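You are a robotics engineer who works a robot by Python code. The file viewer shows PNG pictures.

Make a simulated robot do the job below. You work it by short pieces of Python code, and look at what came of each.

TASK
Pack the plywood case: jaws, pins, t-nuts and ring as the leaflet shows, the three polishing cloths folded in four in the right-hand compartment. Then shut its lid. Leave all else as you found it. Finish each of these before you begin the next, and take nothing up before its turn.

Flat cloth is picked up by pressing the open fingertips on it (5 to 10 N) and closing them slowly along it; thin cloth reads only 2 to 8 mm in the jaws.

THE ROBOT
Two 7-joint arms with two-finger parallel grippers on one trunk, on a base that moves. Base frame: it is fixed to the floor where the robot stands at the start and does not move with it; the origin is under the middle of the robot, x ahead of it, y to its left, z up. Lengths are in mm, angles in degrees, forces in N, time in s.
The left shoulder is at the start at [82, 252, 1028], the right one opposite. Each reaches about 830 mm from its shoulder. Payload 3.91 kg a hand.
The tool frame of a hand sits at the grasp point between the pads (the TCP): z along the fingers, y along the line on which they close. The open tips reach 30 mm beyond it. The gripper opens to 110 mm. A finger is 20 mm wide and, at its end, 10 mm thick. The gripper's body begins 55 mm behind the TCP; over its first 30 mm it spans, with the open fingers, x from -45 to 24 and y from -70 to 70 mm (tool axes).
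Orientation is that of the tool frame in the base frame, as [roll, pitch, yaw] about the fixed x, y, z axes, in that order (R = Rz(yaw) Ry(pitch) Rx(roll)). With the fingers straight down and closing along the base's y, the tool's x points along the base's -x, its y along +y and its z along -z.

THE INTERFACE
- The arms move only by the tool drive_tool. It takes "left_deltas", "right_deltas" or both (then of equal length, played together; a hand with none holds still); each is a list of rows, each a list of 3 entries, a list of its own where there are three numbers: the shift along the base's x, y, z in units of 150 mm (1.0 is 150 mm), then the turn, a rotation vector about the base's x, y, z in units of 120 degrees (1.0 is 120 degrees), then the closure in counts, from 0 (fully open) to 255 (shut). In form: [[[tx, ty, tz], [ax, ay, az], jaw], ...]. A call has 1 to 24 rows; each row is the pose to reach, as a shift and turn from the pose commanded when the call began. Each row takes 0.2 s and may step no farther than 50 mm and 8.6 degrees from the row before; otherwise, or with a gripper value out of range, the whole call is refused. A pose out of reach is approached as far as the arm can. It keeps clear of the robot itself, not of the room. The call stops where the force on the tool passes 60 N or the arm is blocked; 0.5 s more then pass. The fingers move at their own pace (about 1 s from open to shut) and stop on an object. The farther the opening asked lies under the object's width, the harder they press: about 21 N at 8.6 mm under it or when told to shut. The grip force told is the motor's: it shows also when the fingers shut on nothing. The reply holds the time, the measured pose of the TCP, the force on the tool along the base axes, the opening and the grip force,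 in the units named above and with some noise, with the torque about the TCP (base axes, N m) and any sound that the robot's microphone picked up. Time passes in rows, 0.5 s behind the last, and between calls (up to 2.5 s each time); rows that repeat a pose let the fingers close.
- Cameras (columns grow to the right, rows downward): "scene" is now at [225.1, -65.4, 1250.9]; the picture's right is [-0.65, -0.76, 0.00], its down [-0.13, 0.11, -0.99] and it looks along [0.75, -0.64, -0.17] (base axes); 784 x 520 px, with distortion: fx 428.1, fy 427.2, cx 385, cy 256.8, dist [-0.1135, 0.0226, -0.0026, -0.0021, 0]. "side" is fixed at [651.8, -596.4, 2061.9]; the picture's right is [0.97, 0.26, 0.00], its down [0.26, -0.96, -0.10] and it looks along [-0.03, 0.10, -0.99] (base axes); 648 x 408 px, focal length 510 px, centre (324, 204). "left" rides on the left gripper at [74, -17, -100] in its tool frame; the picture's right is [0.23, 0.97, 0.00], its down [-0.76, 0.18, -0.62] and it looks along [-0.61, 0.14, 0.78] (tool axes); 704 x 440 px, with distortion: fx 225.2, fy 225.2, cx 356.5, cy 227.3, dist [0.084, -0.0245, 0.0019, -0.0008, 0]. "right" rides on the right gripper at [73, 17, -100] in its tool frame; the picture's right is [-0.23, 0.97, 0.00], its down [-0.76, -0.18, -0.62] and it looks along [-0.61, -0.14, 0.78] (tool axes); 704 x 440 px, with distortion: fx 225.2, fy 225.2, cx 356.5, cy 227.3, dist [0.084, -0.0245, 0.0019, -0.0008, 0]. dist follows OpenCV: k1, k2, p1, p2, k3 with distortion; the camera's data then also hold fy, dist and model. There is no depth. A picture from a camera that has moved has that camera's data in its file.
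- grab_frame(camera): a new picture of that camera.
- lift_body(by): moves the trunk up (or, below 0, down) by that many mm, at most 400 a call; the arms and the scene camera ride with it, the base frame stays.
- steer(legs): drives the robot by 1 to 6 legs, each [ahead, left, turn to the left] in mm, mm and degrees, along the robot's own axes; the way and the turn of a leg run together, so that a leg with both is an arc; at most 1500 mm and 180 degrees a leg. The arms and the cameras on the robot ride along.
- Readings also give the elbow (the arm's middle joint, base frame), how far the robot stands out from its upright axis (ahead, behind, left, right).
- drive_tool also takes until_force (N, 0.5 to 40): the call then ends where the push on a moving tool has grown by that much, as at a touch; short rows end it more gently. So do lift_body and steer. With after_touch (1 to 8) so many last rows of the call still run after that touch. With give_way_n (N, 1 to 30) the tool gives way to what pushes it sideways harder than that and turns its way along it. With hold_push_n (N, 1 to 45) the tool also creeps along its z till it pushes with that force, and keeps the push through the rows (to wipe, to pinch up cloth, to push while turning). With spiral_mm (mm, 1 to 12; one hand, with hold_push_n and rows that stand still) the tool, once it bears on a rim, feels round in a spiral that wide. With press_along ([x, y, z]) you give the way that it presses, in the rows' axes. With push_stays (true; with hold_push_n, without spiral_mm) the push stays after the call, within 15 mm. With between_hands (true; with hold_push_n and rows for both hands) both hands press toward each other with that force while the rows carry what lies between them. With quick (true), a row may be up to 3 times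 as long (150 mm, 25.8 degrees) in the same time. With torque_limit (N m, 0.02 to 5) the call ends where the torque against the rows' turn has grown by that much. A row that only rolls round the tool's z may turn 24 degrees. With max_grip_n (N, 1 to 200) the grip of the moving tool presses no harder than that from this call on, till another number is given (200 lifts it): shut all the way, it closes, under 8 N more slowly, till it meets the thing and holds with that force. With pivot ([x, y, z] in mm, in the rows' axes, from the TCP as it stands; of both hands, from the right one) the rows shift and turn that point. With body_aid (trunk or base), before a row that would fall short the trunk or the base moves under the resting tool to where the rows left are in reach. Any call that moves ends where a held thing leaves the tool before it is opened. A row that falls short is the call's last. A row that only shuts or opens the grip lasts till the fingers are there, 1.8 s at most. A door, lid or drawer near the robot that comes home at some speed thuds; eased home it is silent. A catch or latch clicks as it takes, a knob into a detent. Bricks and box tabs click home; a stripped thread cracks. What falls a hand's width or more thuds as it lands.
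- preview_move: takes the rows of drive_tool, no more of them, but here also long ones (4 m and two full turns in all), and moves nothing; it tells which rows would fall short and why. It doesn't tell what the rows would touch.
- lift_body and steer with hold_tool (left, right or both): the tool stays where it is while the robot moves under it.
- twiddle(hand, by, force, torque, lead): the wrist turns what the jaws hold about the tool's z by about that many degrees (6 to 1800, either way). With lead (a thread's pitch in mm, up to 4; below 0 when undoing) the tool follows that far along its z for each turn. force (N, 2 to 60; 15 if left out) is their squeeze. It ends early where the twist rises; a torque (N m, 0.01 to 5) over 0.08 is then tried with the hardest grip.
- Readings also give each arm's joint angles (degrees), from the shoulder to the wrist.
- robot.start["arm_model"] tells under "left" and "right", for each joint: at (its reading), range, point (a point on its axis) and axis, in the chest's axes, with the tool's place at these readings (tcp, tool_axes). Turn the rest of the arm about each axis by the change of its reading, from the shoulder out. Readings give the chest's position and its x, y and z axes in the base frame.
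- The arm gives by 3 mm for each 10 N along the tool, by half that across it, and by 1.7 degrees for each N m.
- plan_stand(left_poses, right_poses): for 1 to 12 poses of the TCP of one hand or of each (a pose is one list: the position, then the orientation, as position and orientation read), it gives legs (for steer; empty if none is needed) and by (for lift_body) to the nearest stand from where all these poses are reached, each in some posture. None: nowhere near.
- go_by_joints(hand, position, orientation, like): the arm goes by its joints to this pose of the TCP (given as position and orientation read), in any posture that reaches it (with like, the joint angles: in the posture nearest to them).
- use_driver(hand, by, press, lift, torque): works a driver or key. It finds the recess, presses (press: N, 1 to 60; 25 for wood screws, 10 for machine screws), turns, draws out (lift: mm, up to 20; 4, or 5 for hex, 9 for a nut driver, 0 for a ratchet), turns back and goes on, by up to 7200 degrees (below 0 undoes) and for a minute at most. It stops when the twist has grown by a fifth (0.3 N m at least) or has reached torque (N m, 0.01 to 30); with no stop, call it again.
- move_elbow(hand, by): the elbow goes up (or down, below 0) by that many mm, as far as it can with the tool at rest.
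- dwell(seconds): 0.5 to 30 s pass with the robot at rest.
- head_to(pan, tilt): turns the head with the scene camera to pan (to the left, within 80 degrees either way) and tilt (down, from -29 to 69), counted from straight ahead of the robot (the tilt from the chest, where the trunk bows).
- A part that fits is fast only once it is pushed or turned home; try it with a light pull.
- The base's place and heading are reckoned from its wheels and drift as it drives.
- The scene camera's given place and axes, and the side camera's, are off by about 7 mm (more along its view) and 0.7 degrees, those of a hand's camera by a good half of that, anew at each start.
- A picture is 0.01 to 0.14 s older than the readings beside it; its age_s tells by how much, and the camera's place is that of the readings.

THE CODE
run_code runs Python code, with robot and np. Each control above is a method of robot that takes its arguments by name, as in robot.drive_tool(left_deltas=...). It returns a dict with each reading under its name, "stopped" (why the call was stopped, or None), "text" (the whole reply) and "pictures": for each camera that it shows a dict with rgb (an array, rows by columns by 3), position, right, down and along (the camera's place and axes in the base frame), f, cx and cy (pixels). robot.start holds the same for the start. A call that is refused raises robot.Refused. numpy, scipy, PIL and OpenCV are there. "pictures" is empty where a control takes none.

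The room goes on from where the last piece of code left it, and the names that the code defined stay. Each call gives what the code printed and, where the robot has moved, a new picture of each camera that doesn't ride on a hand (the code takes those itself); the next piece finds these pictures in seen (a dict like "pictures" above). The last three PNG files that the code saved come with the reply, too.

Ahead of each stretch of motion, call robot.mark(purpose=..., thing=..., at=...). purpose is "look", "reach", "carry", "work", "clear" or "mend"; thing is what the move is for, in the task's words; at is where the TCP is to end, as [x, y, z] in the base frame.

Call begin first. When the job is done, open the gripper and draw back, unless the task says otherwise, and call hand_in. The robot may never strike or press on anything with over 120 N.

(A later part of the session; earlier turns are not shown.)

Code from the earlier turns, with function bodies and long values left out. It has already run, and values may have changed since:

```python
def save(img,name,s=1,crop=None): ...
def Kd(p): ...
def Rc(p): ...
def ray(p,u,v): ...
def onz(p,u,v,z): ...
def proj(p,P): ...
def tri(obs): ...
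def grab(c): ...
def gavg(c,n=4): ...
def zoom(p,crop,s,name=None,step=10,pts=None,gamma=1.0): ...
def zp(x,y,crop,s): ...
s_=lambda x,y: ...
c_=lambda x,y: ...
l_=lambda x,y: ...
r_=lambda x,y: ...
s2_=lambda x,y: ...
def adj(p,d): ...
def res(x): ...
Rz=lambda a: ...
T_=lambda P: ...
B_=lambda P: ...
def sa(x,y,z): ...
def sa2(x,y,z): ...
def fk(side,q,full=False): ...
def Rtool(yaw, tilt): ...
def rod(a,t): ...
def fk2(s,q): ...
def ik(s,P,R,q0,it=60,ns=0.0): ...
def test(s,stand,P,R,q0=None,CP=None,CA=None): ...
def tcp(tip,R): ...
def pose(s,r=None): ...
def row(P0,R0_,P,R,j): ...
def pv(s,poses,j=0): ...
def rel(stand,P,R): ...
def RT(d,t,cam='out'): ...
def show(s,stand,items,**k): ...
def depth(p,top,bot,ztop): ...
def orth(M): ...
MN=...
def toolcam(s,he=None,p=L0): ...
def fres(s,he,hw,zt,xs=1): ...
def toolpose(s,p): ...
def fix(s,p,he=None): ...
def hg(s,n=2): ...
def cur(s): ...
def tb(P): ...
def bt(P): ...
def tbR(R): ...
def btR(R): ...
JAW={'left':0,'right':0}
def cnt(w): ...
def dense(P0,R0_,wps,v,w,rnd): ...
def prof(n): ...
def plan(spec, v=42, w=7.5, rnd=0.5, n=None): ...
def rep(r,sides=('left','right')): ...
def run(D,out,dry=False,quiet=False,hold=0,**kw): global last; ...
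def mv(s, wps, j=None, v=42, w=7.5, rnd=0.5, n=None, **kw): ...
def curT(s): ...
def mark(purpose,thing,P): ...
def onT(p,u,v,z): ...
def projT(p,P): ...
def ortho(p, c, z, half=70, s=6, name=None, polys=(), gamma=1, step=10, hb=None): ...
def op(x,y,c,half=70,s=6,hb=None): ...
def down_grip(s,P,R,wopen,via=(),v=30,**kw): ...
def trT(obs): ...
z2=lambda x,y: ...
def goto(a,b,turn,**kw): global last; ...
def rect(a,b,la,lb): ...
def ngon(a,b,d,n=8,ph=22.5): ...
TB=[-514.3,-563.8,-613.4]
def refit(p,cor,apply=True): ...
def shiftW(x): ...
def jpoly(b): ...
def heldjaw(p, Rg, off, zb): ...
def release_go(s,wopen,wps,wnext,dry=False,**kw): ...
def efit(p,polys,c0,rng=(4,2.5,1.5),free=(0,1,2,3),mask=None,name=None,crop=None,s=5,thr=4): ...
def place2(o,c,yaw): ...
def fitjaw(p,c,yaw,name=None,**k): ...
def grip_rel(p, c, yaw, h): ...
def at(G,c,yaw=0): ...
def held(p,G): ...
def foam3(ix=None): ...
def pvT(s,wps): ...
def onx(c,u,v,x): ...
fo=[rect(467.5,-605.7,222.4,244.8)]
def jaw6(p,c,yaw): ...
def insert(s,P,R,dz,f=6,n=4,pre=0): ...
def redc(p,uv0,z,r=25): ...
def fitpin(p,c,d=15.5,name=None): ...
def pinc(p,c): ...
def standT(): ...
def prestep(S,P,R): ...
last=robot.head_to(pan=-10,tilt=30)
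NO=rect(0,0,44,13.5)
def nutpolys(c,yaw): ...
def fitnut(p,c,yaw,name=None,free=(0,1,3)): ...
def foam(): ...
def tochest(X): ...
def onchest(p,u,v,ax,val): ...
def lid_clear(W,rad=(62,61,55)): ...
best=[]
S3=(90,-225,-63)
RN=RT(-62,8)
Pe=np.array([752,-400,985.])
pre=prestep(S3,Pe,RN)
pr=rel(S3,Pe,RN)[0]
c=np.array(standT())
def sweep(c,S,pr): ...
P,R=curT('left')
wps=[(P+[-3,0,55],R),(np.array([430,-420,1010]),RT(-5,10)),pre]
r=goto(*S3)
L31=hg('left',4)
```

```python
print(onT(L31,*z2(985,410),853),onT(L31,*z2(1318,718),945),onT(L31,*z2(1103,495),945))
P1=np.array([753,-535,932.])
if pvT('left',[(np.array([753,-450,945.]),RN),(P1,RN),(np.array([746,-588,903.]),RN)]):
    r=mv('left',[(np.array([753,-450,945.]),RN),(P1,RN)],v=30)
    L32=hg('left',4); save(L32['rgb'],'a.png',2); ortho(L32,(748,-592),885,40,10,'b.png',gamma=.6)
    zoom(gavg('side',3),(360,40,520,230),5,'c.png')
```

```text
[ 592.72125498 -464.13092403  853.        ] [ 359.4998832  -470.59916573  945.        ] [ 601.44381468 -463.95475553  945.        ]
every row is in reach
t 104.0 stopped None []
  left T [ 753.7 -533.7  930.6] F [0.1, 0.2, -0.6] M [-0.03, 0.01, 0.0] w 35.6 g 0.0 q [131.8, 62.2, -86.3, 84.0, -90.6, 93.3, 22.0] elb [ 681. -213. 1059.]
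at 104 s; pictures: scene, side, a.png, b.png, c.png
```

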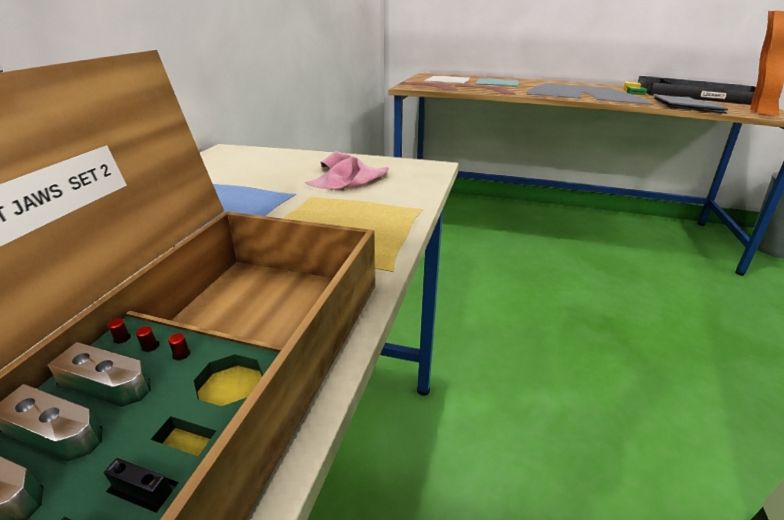

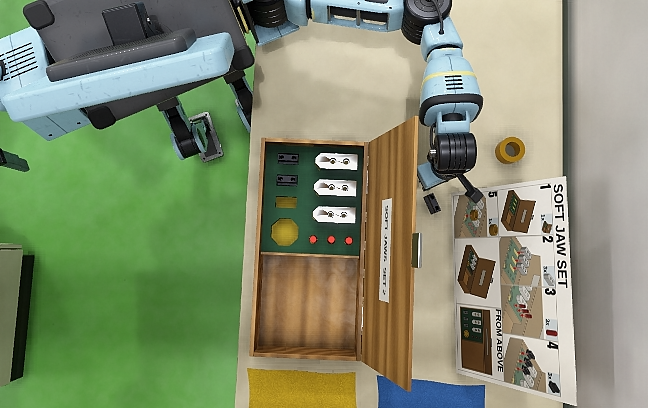

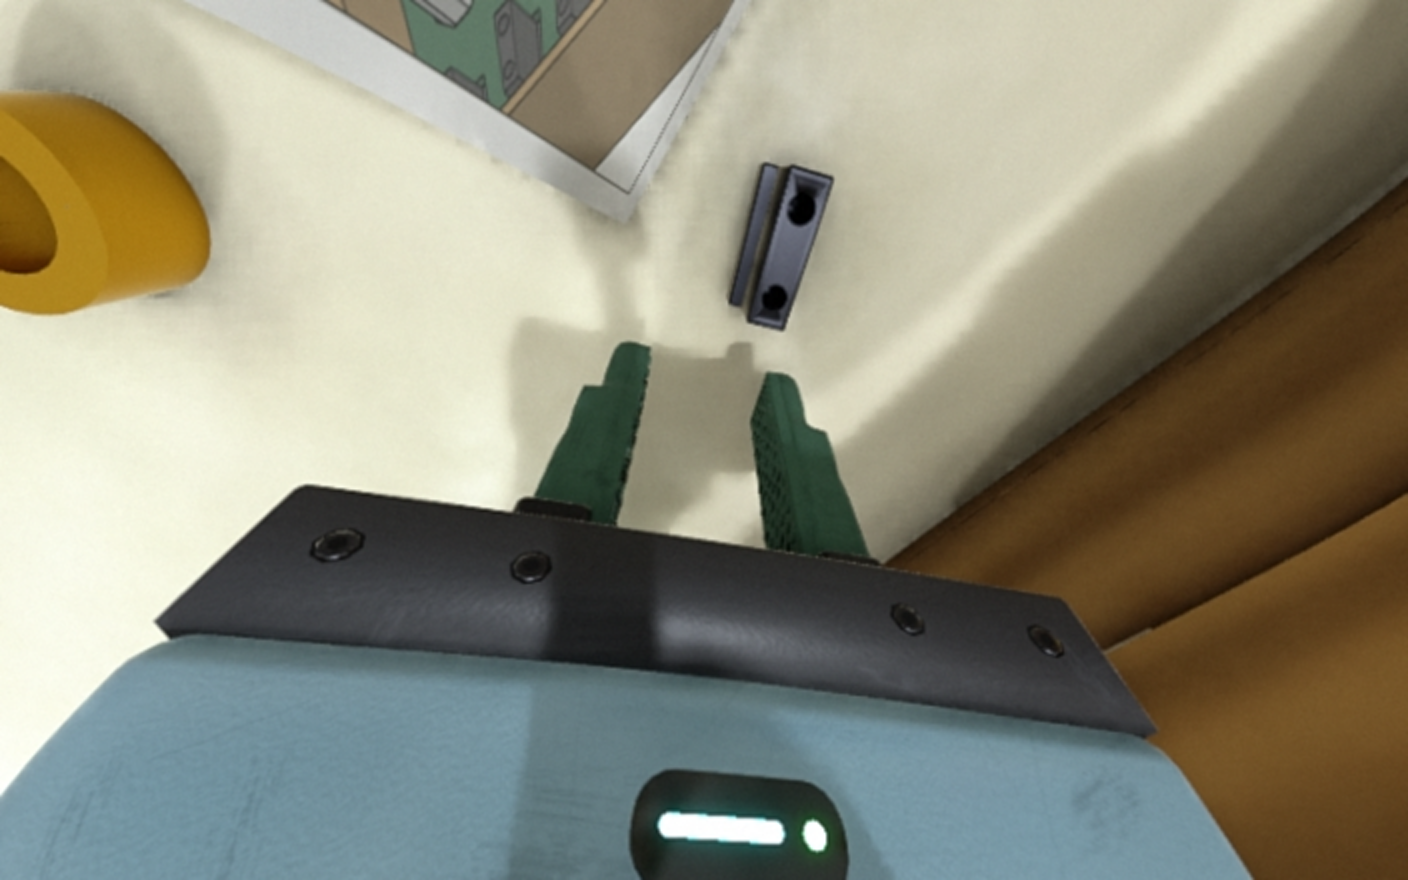

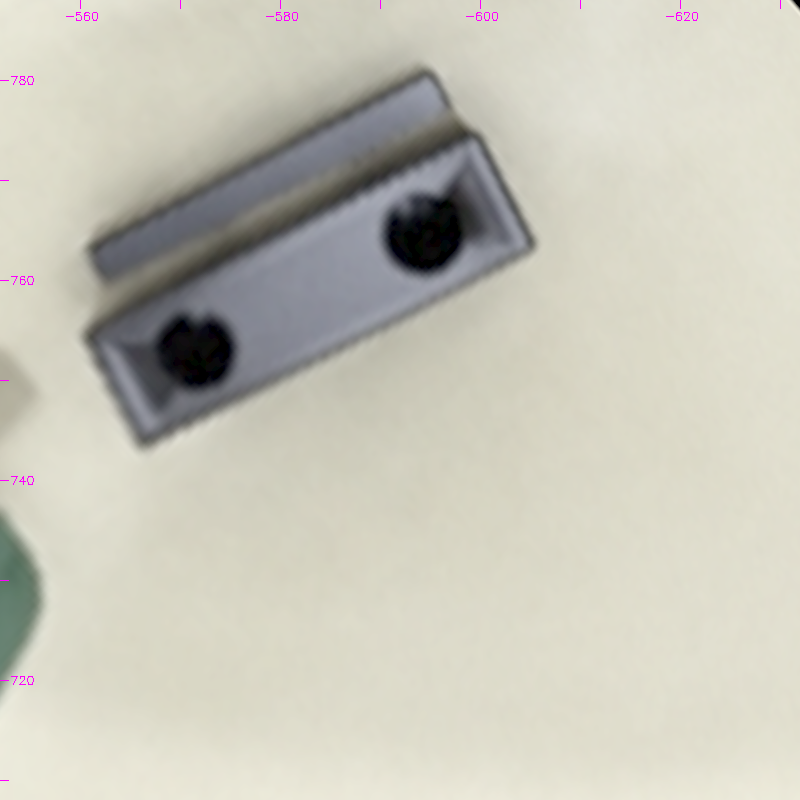

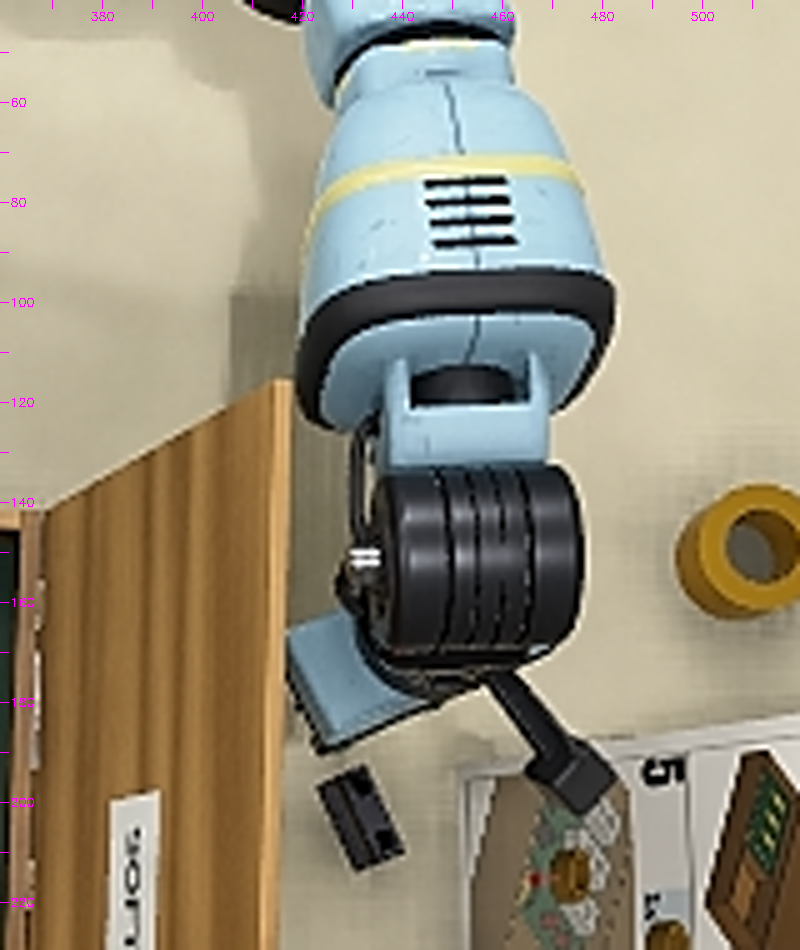

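```python
shiftW(np.array([9,9.,0,0]))
cN,yN=fitnut(L32,(749.9,-592,884.5),-62.8); print(cN,yN)
RN=RT(yN,8); PN=cN+[0,0,-12]-30*RN[:,2]+Rz(yN)@[.8,0,0]
mark('reach','t-nut',PN)
r=down_grip('left',PN,RN,34,via=[(PN+[-1,6,23],RN)],v=22)
L33=hg('left',4); cN2,yN2=fitnut(L33,cN,yN); print(cN2,yN2,fitnut(L33,cN2,yN2,free=(0,1,2,3)))
ortho(L33,cN[:2],cN[2],35,10,'b.png',[place2(NO,cN2,yN2)]+nutpolys(cN2,yN2),gamma=.6)
GN=grip_rel(L33,cN2,(yN+yN2)/2,33); print(GN[0])
```

```text
efit [-0.25 -0.02  0.   -0.37] n 23 med 0.3
[ 749.65100797 -592.01640981  884.5       ] -63.1690010440533
t 106.0 stopped None []
  left T [ 748.3 -587.5  901.7] F [0.2, 0.2, -0.3] M [-0.02, 0.0, 0.0] w 13.6 g 20.9 q [128.3, 54.9, -86.6, 74.9, -92.1, 89.6, 19.1] elb [ 667. -266. 1050.]
efit [ 0.3  -0.16  0.   -0.58] n 21 med 0.3
efit [-0.37  0.32 -1.1  -0.04] n 21 med 0.38
[ 749.94609968 -592.17902401  884.5       ] -63.74906156092018 (array([ 749.58033594, -591.85810183,  883.40244041]), -63.784311112261975)
[-4.15265256 -0.07123148 51.19486809]
at 106 s; pictures: scene, side, b.png
```

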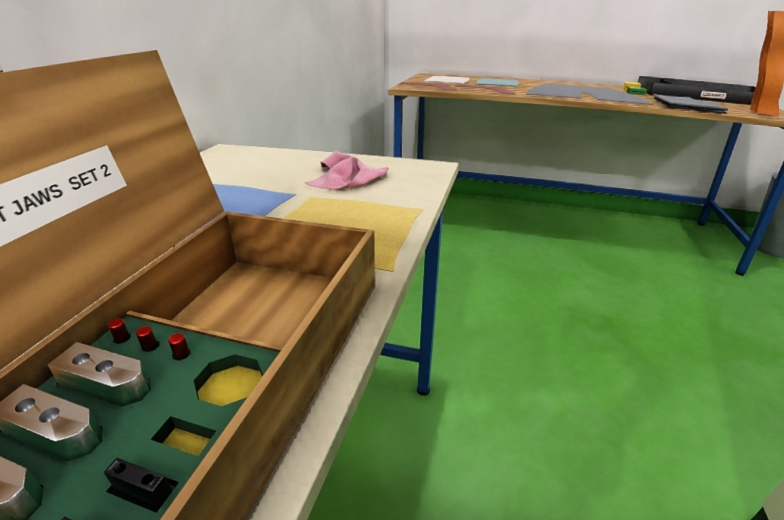

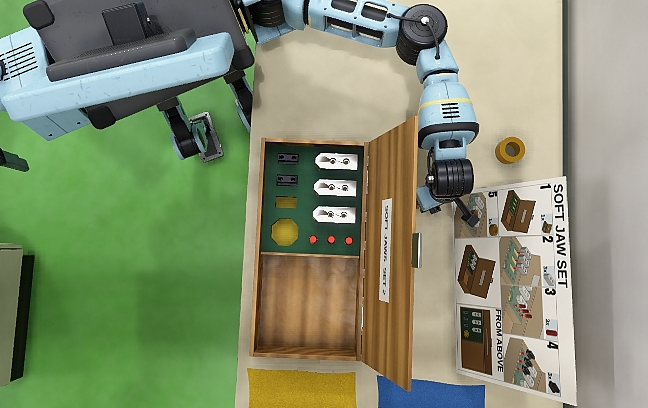

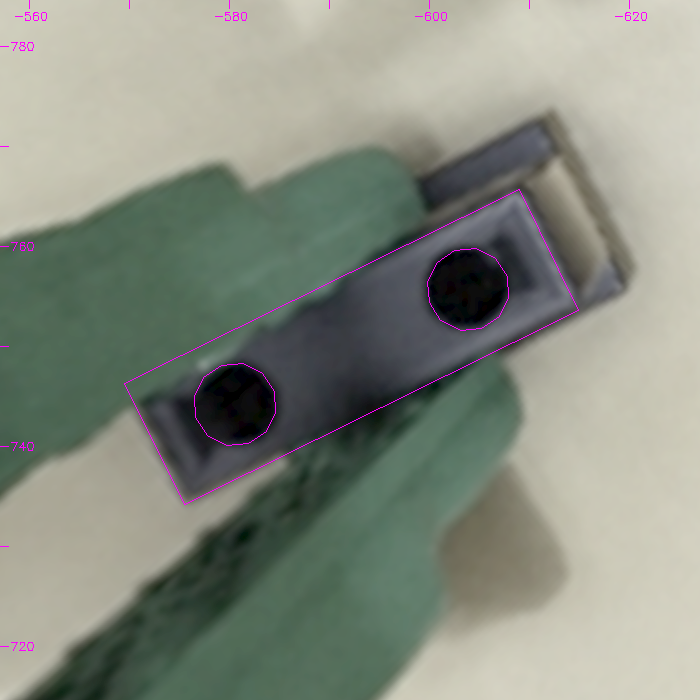

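```python
def simpath(s,wps,v=38,rnd=.4,every=2):
    D,out=plan({s:([(tb(p),tbR(R)) for p,R in wps],None)},v,7.5,rnd)
    q=np.array(last[s+'_joint angles']); CP=np.array(last['chest position']);CA=np.array(last['chest axes']).T
    for i,(P,R,j) in enumerate(out[s]):
        q,e,Ps=ik(s,CA.T@(P-CP),CA.T@R,q,it=14,ns=.3); W=np.array([bt(x) for x in Ps@CA.T+CP])
        cam=bt(P+R@MN[s][0])
        if i%every==0 or i==len(out[s])-1: print(i,bt(P).round(0),round(e),q.round(0),'elb',W[3].round(0),'cam',cam.round(0),lid_clear(W))
tg=np.array([407.6,TB[2],912]); y0=-63.5
wps=[at(GN,(753,-575,872),y0),at(GN,(755,-420,895),y0+5),at(GN,(690,-345,935),-35),at(GN,(560,-370,968),-15),at(GN,(440,-490,972),-8),at(GN,(408,-595,962),-2),at(GN,tg+[0,2,32]),at(GN,tg+[0,0,10])]
simpath('left',wps)
mv('left',wps+[at(GN,tg-[0,0,16])],v=38,rnd=.4,dry=True);
```

```text
0 [ 749. -584.  908.] 0 [129.  55. -86.  75. -92.  90.  19.] elb [ 667. -262. 1053.] cam [ 791. -628. 1018.] [155, 19, 42]
2 [ 752. -532.  929.] 0 [130.  64. -84.  84. -91.  94.  21.] elb [ 673. -213. 1055.] cam [ 794. -575. 1039.] [202, 27, 39]
4 [ 752. -458.  940.] 0 [129.  75. -79.  95. -91.  98.  22.] elb [ 671. -145. 1047.] cam [ 797. -500. 1050.] [257, 38, 44]
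6 [ 735. -396.  957.] 0 [124.  85. -71. 106. -89. 102.  31.] elb [ 658.  -90. 1043.] cam [ 785. -432. 1067.] [291, 59, 65]
8 [ 693. -352.  982.] 0 [118.  92. -59. 117. -84. 107.  51.] elb [ 644.  -54. 1047.] cam [ 750. -373. 1092.] [308, 79, 84]
10 [ 627. -355. 1001.] 0 [116.  88. -50. 127. -78. 114.  77.] elb [ 652.  -74. 1047.] cam [ 688. -365. 1111.] [299, 82, 71]
12 [ 558. -372. 1018.] 0 [144.  79. -73. 133. -69. 115. 105.] elb [ 664. -119. 1073.] cam [ 619. -371. 1128.] [275, 109, 81]
14 [ 504. -421. 1021.] 0 [147.  64. -77. 132. -66. 111. 122.] elb [ 667. -196. 1104.] cam [ 565. -416. 1131.] [217, 112, 95]
16 [ 451. -474. 1023.] 0 [151.  50. -84. 127. -66. 106. 133.] elb [ 648. -268. 1141.] cam [ 512. -466. 1132.] [145, 95, 135]
18 [ 421. -540. 1018.] 0 [151.  38. -89. 116. -69. 102. 136.] elb [ 617. -330. 1161.] cam [ 481. -528. 1128.] [87, 70, 163]
20 [ 404. -604.  999.] 0 [149.  28. -94. 104. -72.  98. 137.] elb [ 587. -379. 1162.] cam [ 463. -588. 1109.] [54, 52, 175]
22 [ 403. -613.  973.] 0 [147.  28. -95. 104. -75.  96. 138.] elb [ 586. -387. 1150.] cam [ 462. -596. 1083.] [45, 44, 168]
24 rows: every row is in reach
at 106 s; pictures: scene, side
```

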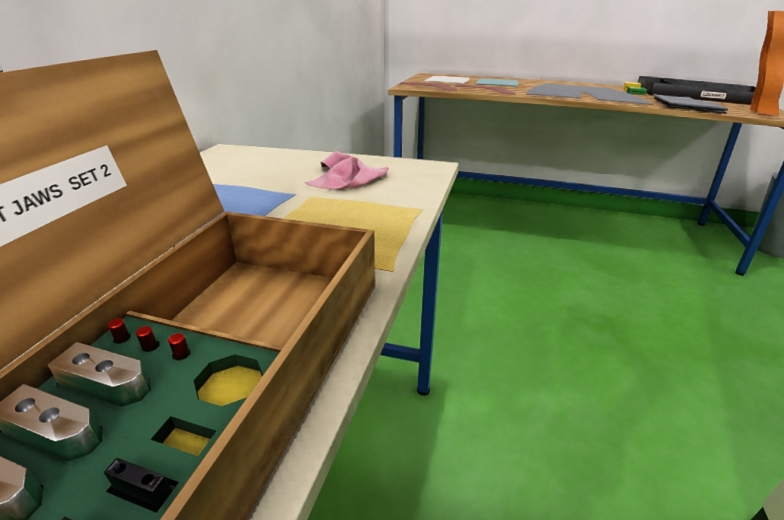

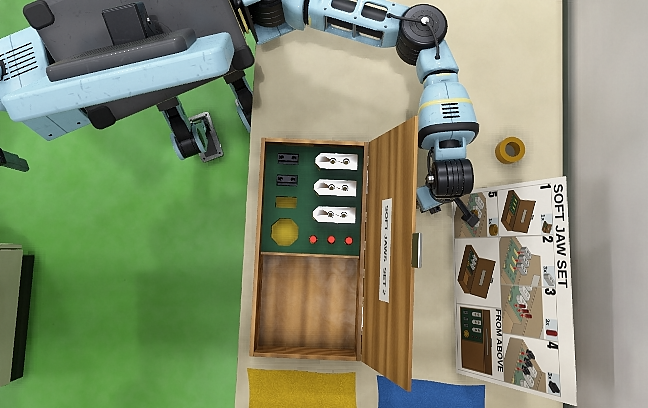

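```python
wps=[at(GN,(753,-575,872),y0),at(GN,(755,-420,890),y0+5),at(GN,(690,-350,912),-35),at(GN,(565,-368,942),-15),at(GN,(480,-435,968),-10),at(GN,(430,-515,969),-6),at(GN,(408,-595,960),-2),at(GN,tg+[0,2,32]),at(GN,tg+[0,0,10])]
mark('carry','t-nut',at(GN,tg-[0,0,15])[0])
if 'every row' in mv('left',wps,v=38,rnd=.4,dry=True)['text']:
    r=mv('left',wps,v=38,rnd=.4,hold=1)
    L34=hg('left',4); h=held(L34,GN); print(h,fitnut(L34,h[0]+[0,0,33],0,free=(0,1,2,3)))
    save(ortho(L34,(425,-620),912,60,7,None,foam()+fo,gamma=.6,hb=100),'a.png')
```

```text
23 rows: every row is in reach
t 110.9 stopped None []
  left T [ 403.6 -612.6  972.4] F [0.2, 0.3, -2.4] M [-0.05, 0.03, 0.0] w 13.6 g 21.2 q [143.8, 27.9, -91.5, 104.6, -76.7, 99.1, 138.8] elb [ 591. -391. 1134.]
efit [0.22 0.04 1.09 0.7 ] n 20 med 0.42
(array([ 407.52322821, -613.40558906,  921.71836851]), array([-0.02192274,  0.01227187, -0.18119758])) (array([ 407.74122278, -613.36287729,  955.81291854]), 0.7016182109786668)
at 111 s; pictures: scene, side, a.png
```

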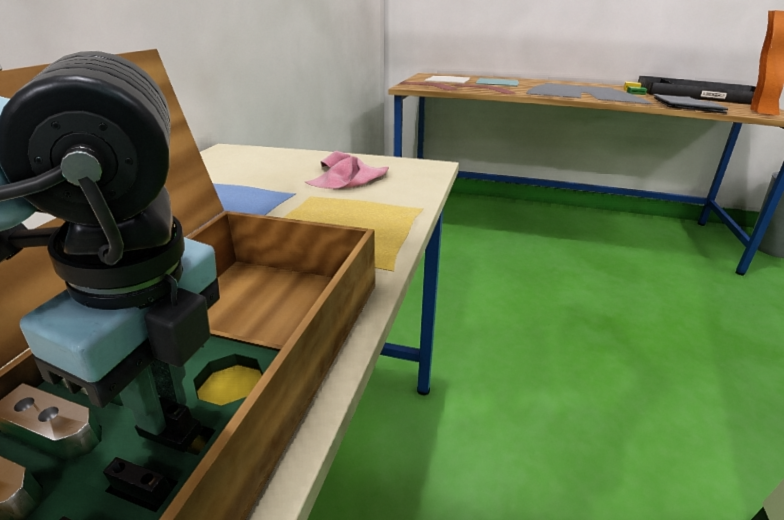

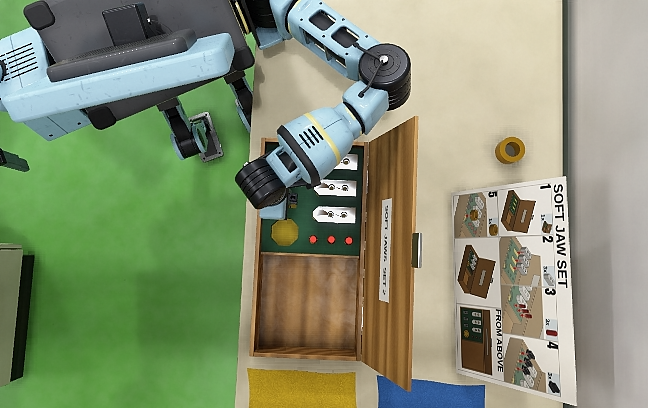

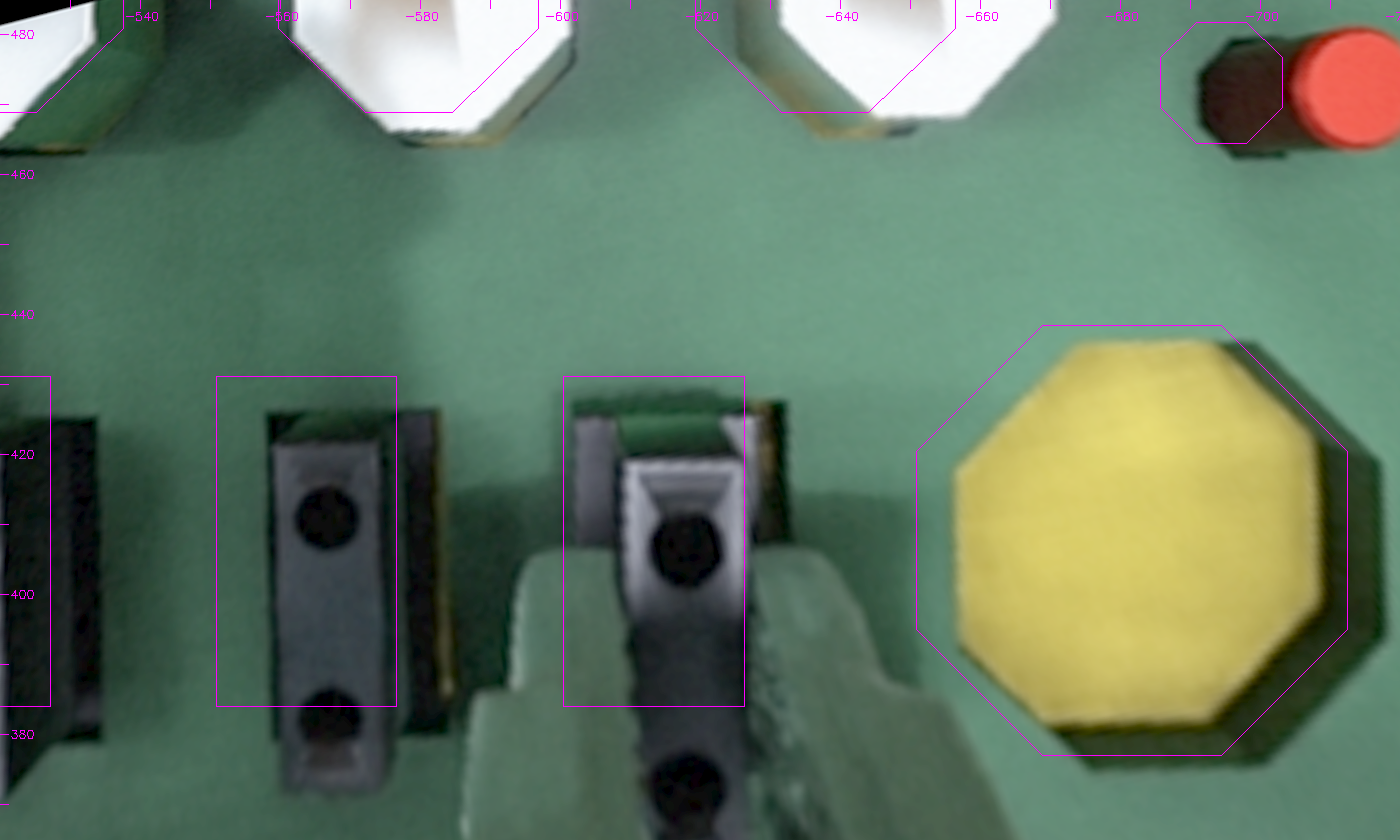

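```python
def refit_o(p,pairs): return refit(p,[((m[0],m[1],912),projT(p,(o[0],o[1],912))[0]) for m,o in pairs])
oc=ngon(407.8,-681.7,61.5)
print(oc.round(1))
pairs=[((431.2,TB[1]+12.9),(426.2,-558.1)),((431.2,TB[1]-12.9),(426.7,-582.9)),((384,TB[1]-12.9),(380,-584)),((431.2,TB[0]-12.9),(425.2,-533.7)),((384,TB[0]-12.9),(379,-534.5)),((431.2,TB[2]-12.9),(427.6,-632.4)),
(oc[0],(436,-674)),(oc[7],(436.3,-699.3)),(oc[6],(419,-717.5)),(oc[5],(394,-718)),(oc[4],(375.5,-700.5)),(oc[3],(375,-675.5)),(oc[2],(393,-657)),(oc[1],(418,-656.3))]
refit_o(L34,pairs)
print(held(L34,GN))
save(ortho(L34,(425,-620),912,60,7,None,foam()+fo,gamma=.6,hb=100),'a.png')
```

```text
[[ 438.6 -669. ]
 [ 420.5 -651. ]
 [ 395.1 -651. ]
 [ 377.  -669. ]
 [ 377.  -694.4]
 [ 395.1 -712.4]
 [ 420.5 -712.4]
 [ 438.6 -694.4]]
fit [-4.42 -4.98 -1.8   1.25] rms 0.34
(array([ 411.7706509 , -606.93104059,  923.51508309]), array([-0.02178774,  0.01251127, -1.43478149]))
at 111 s; pictures: a.png
```

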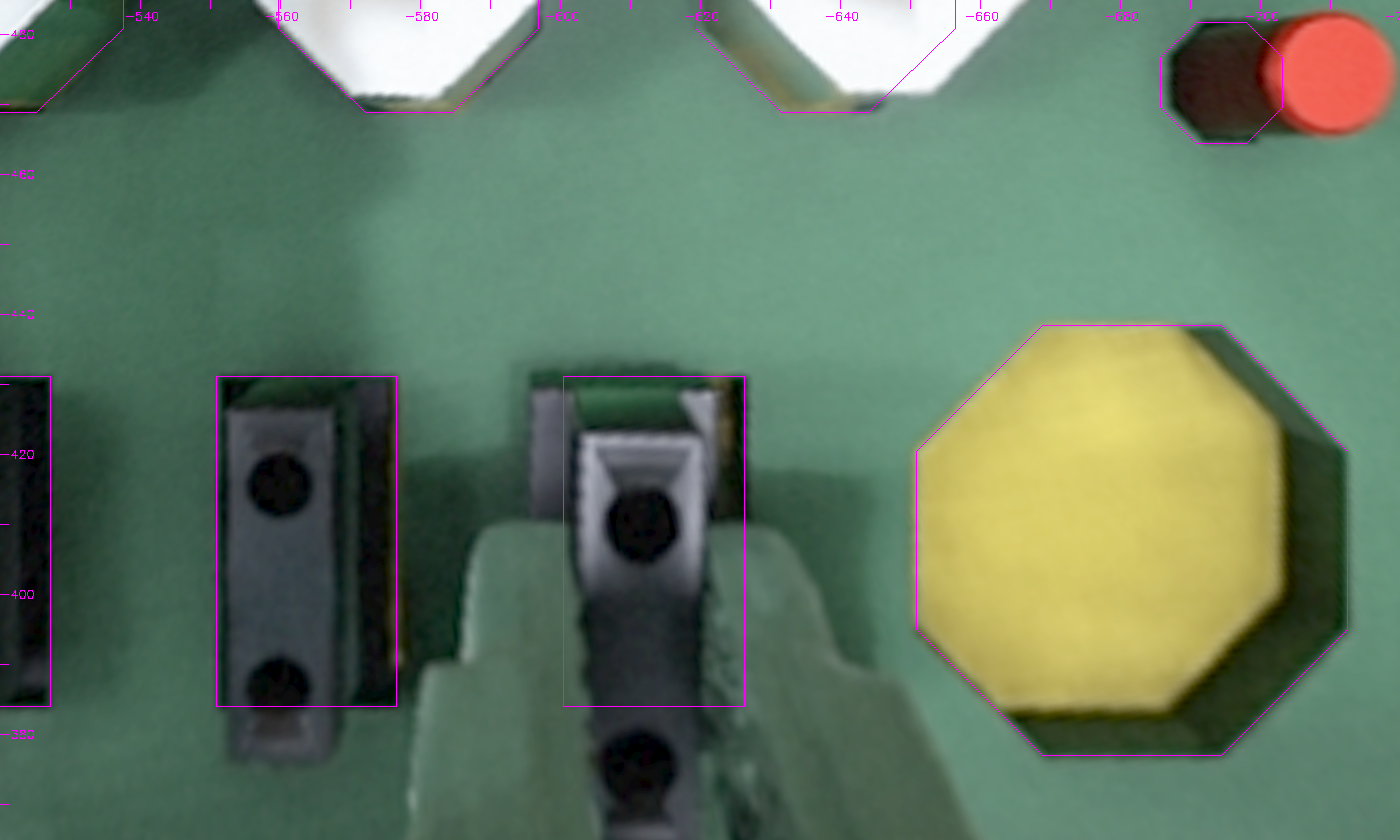

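```python
def insert2(s,P,R,dz,f=4,z1=5):
    D={s:cur(s)}; P=np.array(P,float); z0=bt(D[s][0])[2]-P[2]
    L=[(tb(P+[0,0,h]),tbR(R),JAW[s]) for h in (min(z0,z1+2),z1,0,-dz/2,-dz)]
    r=run(D,{s:L},until_force=f); print('sank',(P[2]-curT(s)[0][2]).round(1),(curT(s)[0]-P)[:2].round(1)); return r
P,R=at(GN,(407.6,-613.5,912),-.4)
r=insert2('left',P,R,17.5,4)
L35=hg('left',2); save(ortho(L35,(410,-590),930,45,7,None,[place2(NO,(407.6,b,930),0) for b in TB],gamma=.6,hb=100),'a.png')
```

```text
t 113.1 stopped stopped in row 5 (left hand): the force on the tool changed by as much as was asked; the commanded pose now lies on the row's line, as far along as the tool got []
  left T [ 404.  -613.2  948.7] F [0.1, 0.3, -2.5] M [-0.04, 0.01, 0.0] w 13.6 g 21.0 q [141.4, 26.8, -92.9, 104.4, -79.1, 97.1, 140.6] elb [ 597. -397. 1124.]
sank 13.6 [ 0.4 -0.7]
at 113 s; pictures: scene, side, a.png
```

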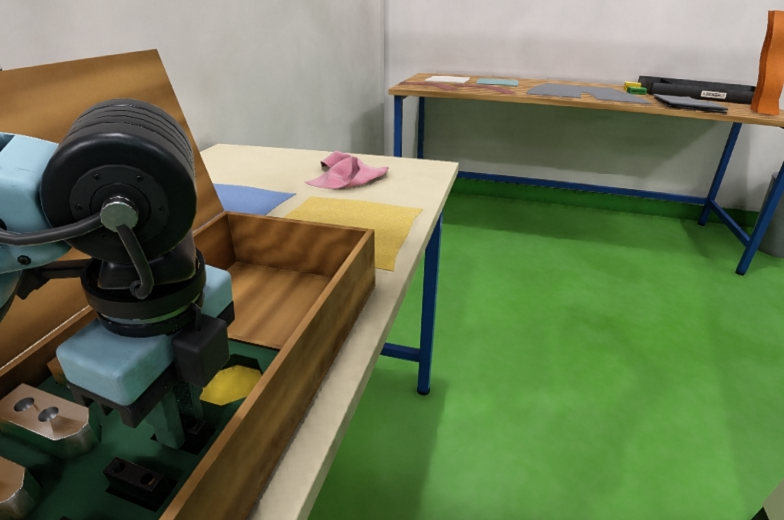

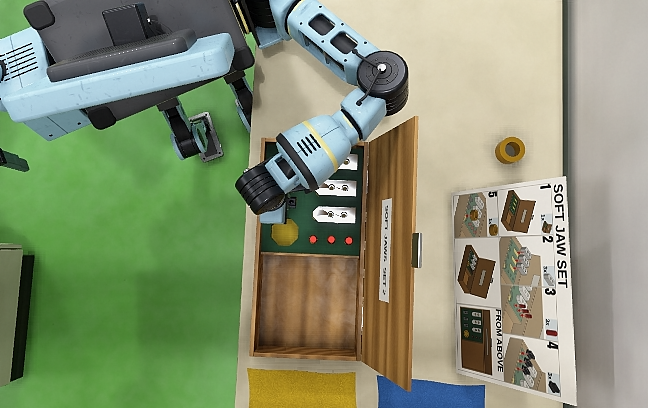

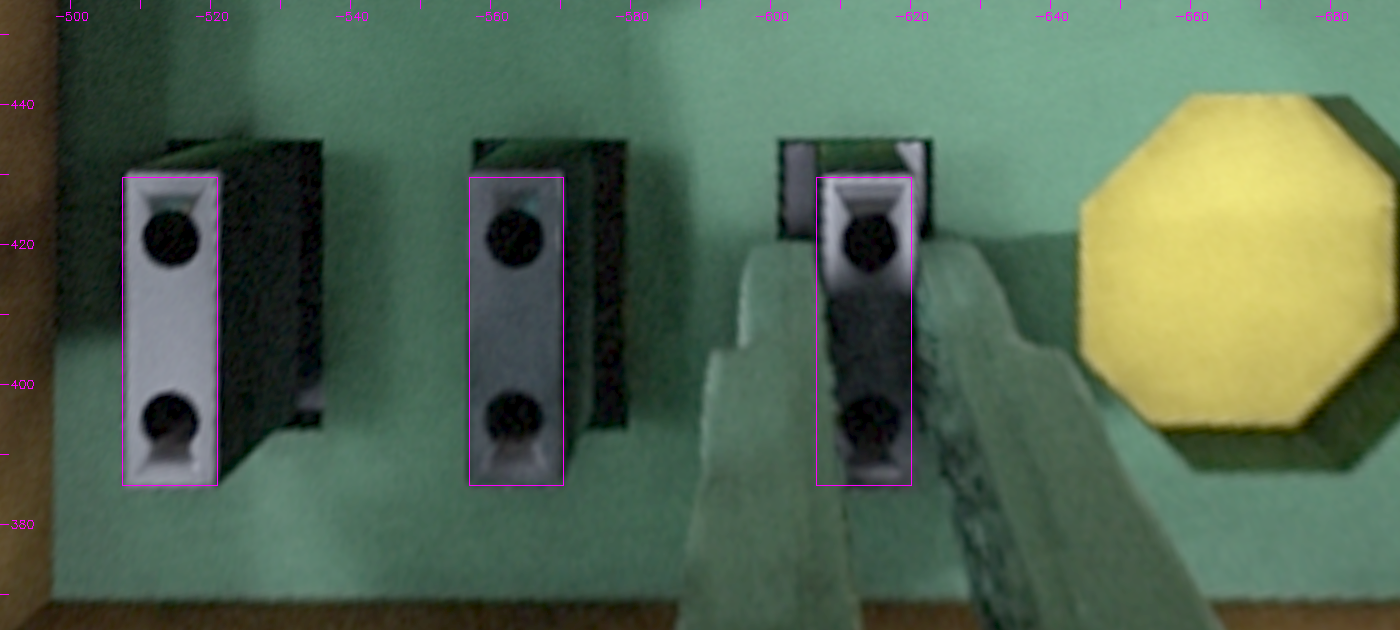

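```python
S=standT(); print(S)
for t in (18,24,30):
    for n,p,d in [('ring',(930,-463,878),-28),('rp',(408,-682,920),-30),('rp',(408,-682,920),-45),('rp',(408,-682,920),-60)]:
        R=RT(d,t);q,e,m,W=test('left',S,tcp(p,R),R,q0=[130,20,-90,90,-90,85,0]); print(t,n,d,round(e),q.round(0),W[3].round(0),W[5].round(0),lid_clear(W))
P,R=curT('left')
RR=RT(-28,24); tip=np.array([930,-463,874.]); hov=tip-30*RR[:,2]+[-8,4,48]
wps=[(P+[-3,0,52],R),(np.array([430,-515,1008]),R),(np.array([480,-435,1006]),RT(-10,10)),(np.array([570,-368,990]),RT(-15,12)),(np.array([720,-365,975]),RT(-24,18)),(np.array([860,-425,965]),RR),(hov,RR)]
simpath('left',wps,every=3)
ok=release_go('left',21,wps+[(hov+[8,-4,-50],RR)],84,dry=True)
```

```text
(92.8133642938015, -223.34750836893602, -63.63022716504925)
18 ring -28 0 [ 123.   68.  -78.   64. -104.   84.   30.] [ 689. -189. 1031.] [ 873. -433. 1078.] [225, 156, 182]
18 rp -30 0 [142.  19. -96.  96. -91.  94. 109.] [ 566. -427. 1123.] [ 352. -650. 1120.] [27, 28, 169]
18 rp -45 0 [140.  22. -94.  99. -93.  92.  95.] [ 580. -418. 1113.] [ 362. -636. 1120.] [20, 21, 164]
18 rp -60 0 [138.  25. -91. 102. -95.  89.  80.] [ 593. -408. 1102.] [ 375. -626. 1120.] [17, 16, 158]
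24 ring -28 0 [ 119.   72.  -75.   72. -108.   79.   35.] [ 689. -167. 1025.] [ 854. -423. 1070.] [242, 154, 169]
24 rp -30 0 [143.  18. -98.  99. -95.  95. 113.] [ 560. -430. 1128.] [ 334. -639. 1112.] [31, 32, 176]
24 rp -45 0 [140.  22. -95. 103. -99.  92.  99.] [ 579. -418. 1115.] [ 347. -622. 1112.] [21, 22, 170]
24 rp -60 0 [ 138.   26.  -91.  107. -101.   89.   84.] [ 597. -405. 1100.] [ 365. -608. 1112.] [18, 17, 162]
30 ring -28 0 [ 115.   75.  -73.   78. -113.   74.   40.] [ 687. -147. 1020.] [ 837. -414. 1060.] [255, 149, 158]
30 rp -30 0 [ 144.   17. -100.  101.  -99.   96.  116.] [ 553. -433. 1133.] [ 317. -630. 1102.] [36, 37, 182]
30 rp -45 0 [ 141.   22.  -96.  107. -104.   93.  103.] [ 577. -419. 1117.] [ 334. -608. 1102.] [22, 23, 175]
30 rp -60 0 [ 137.   27.  -92.  111. -108.   88.   88.] [ 600. -402. 1098.] [ 355. -591. 1102.] [19, 18, 165]
0 [ 403. -614.  957.] 0 [144.  26. -95. 104. -77.  96. 140.] elb [ 594. -395. 1138.] cam [ 462. -597. 1067.] [34, 32, 164]
3 [ 415. -565. 1005.] 0 [151.  33. -93. 111. -70.  99. 141.] elb [ 612. -353. 1165.] cam [ 474. -547. 1114.] [67, 56, 165]
6 [ 462. -465. 1007.] 0 [151.  51. -86. 130. -68. 104. 137.] elb [ 662. -264. 1139.] cam [ 520. -453. 1118.] [150, 93, 123]
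9 [ 541. -390.  995.] 0 [143.  73. -76. 138. -72. 112. 116.] elb [ 683. -151. 1081.] cam [ 596. -385. 1108.] [255, 113, 79]
12 [ 644. -367.  983.] 0 [126.  88. -64. 131. -87. 110.  85.] elb [ 669.  -74. 1048.] cam [ 693. -365. 1099.] [298, 76, 60]
15 [ 752. -379.  973.] 0 [112.  90. -56. 115. -99. 101.  60.] elb [ 665.  -65. 1044.] cam [ 792. -378. 1092.] [302, 69, 75]
18 [ 854. -423.  965.] 0 [ 114.   80.  -60.   92. -108.   93.   43.] elb [ 681. -117. 1034.] cam [ 886. -420. 1086.] [275, 99, 105]
21 [ 911. -453.  949.] 0 [ 121.   72.  -69.   74. -110.   87.   34.] elb [ 688. -165. 1037.] cam [ 943. -450. 1071.] [243, 137, 146]
22 rows: every row is in reach
at 113 s; pictures: scene, side
```

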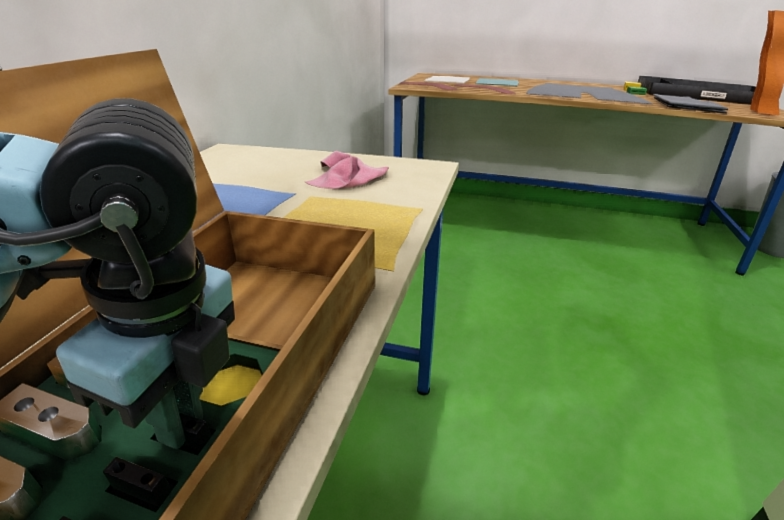

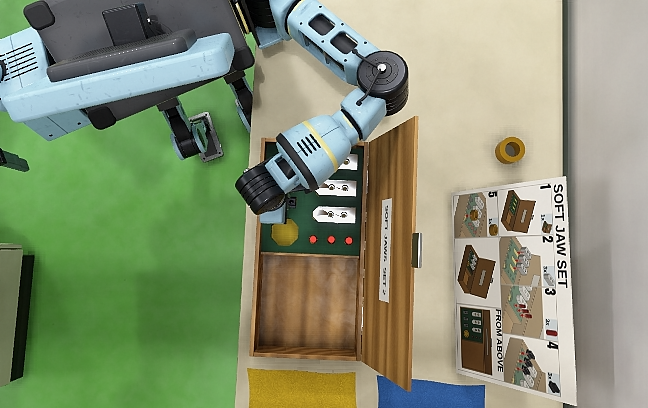

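```python
RR=RT(-28,18); hov=tip-30*RR[:,2]+[-8,4,48]
wps=wps[:4]+[(np.array([720,-365,975]),RT(-24,16)),(np.array([860,-425,965]),RR),(hov,RR)]
ok=release_go('left',21,wps+[(hov+[8,-4,-50],RR)],84,dry=True)
if 'every row' in ok['text']:
    mark('reach','ring',hov); r=release_go('left',21,wps,84)
    L36=hg('left',4); save(L36['rgb'],'a.png',1.5); ortho(L36,(930,-463),884,50,8,'b.png',gamma=.8)
```

```text
22 rows: every row is in reach
t 117.9 stopped None []
  left T [ 914.1 -452.8  949.3] F [-0.1, 0.2, -0.7] M [-0.03, -0.03, 0.0] w 84.7 g 0.0 q [135.7, 69.1, -88.9, 65.8, -100.8, 87.5, 31.2] elb [ 687. -180. 1064.]
at 118 s; pictures: scene, side, a.png, b.png
```

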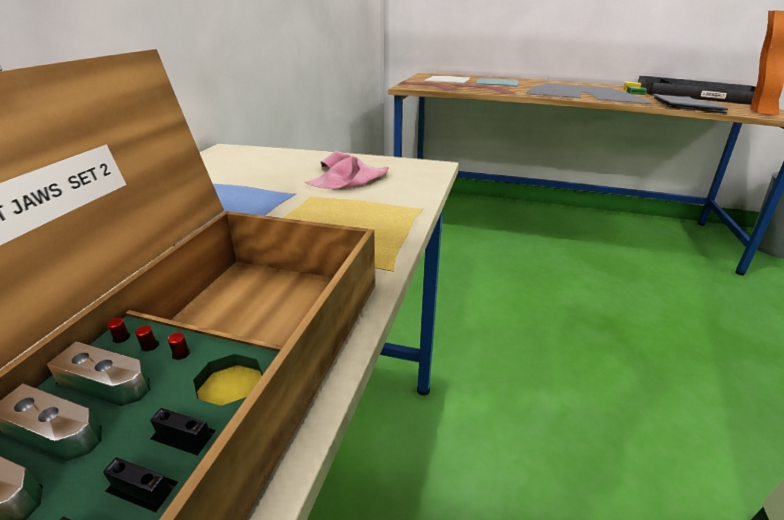

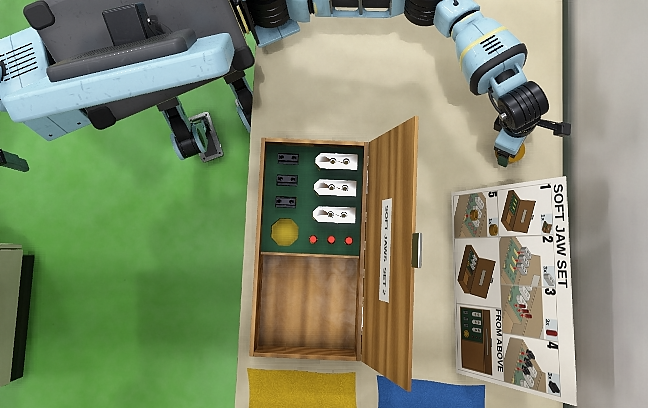

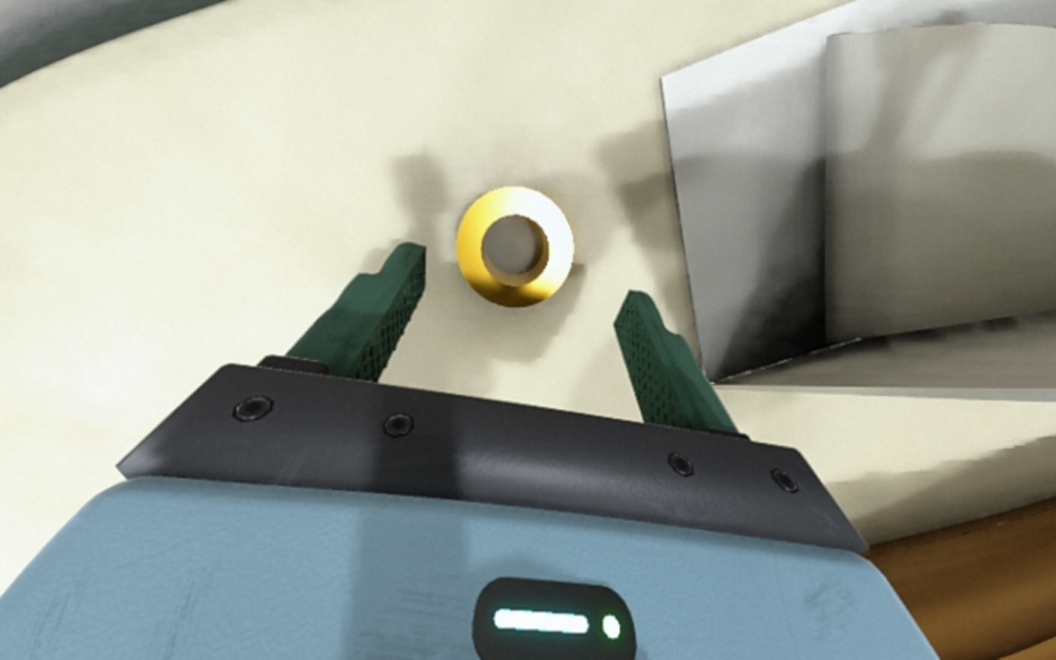

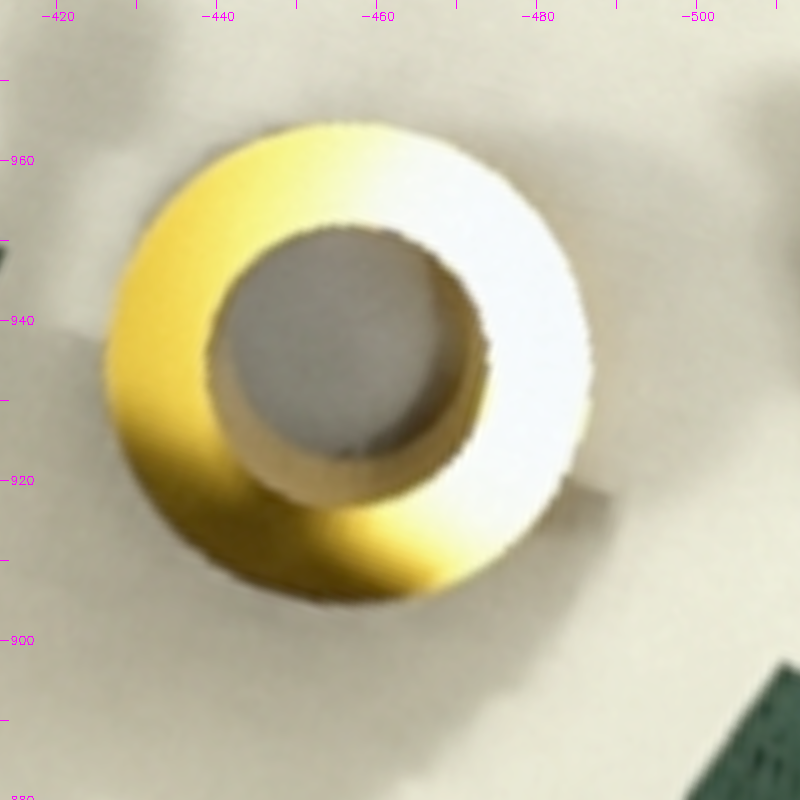

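```python
def fitring(p,c,free=(0,1),di=34.7,do=59.5):
    x=efit(p,[np.c_[ngon(c[0],c[1],d,32),np.full(32,c[2])] for d in(di,do)],c,rng=(3,2,1.2),free=free); return np.array(c)+x[:3]
cR=fitring(L36,(934.5,-456.3,887)); print(cR)
PR=np.r_[cR[:2],874.5]-30*RR[:,2]+Rz(-28)@[2,0,0]
mark('reach','ring',PR)
r=down_grip('left',PR,RR,80,via=[(PR+[-2,1,25],RR)])
L37=hg('left',4); cR2=fitring(L37,cR,(0,1,2)); print(cR2,fitring(L36,cR,(0,1,2)))
ortho(L37,cR[:2],cR2[2],45,8,'b.png',[ngon(cR2[0],cR2[1],d,48) for d in (34.7,59.5)],gamma=.8);
```

```text
efit [ 0.11 -0.3   0.    0.  ] n 96 med 0.19
[ 934.61140969 -456.59705909  887.        ]
t 120.2 stopped None []
  left T [ 928.7 -452.5  902.5] F [-0.6, -0.1, -0.6] M [0.02, 0.02, 0.01] w 59.8 g 20.8 q [131.4, 69.0, -91.5, 63.1, -98.7, 80.2, 29.8] elb [ 688. -183. 1052.]
efit [-0.07 -0.2  -0.92  0.  ] n 92 med 0.21
efit [-0.01  0.01 -0.35  0.  ] n 96 med 0.17
[ 934.53917166 -456.79994603  886.07858219] [ 934.59970581 -456.58503496  886.65294824]
at 120 s; pictures: scene, side, b.png
```

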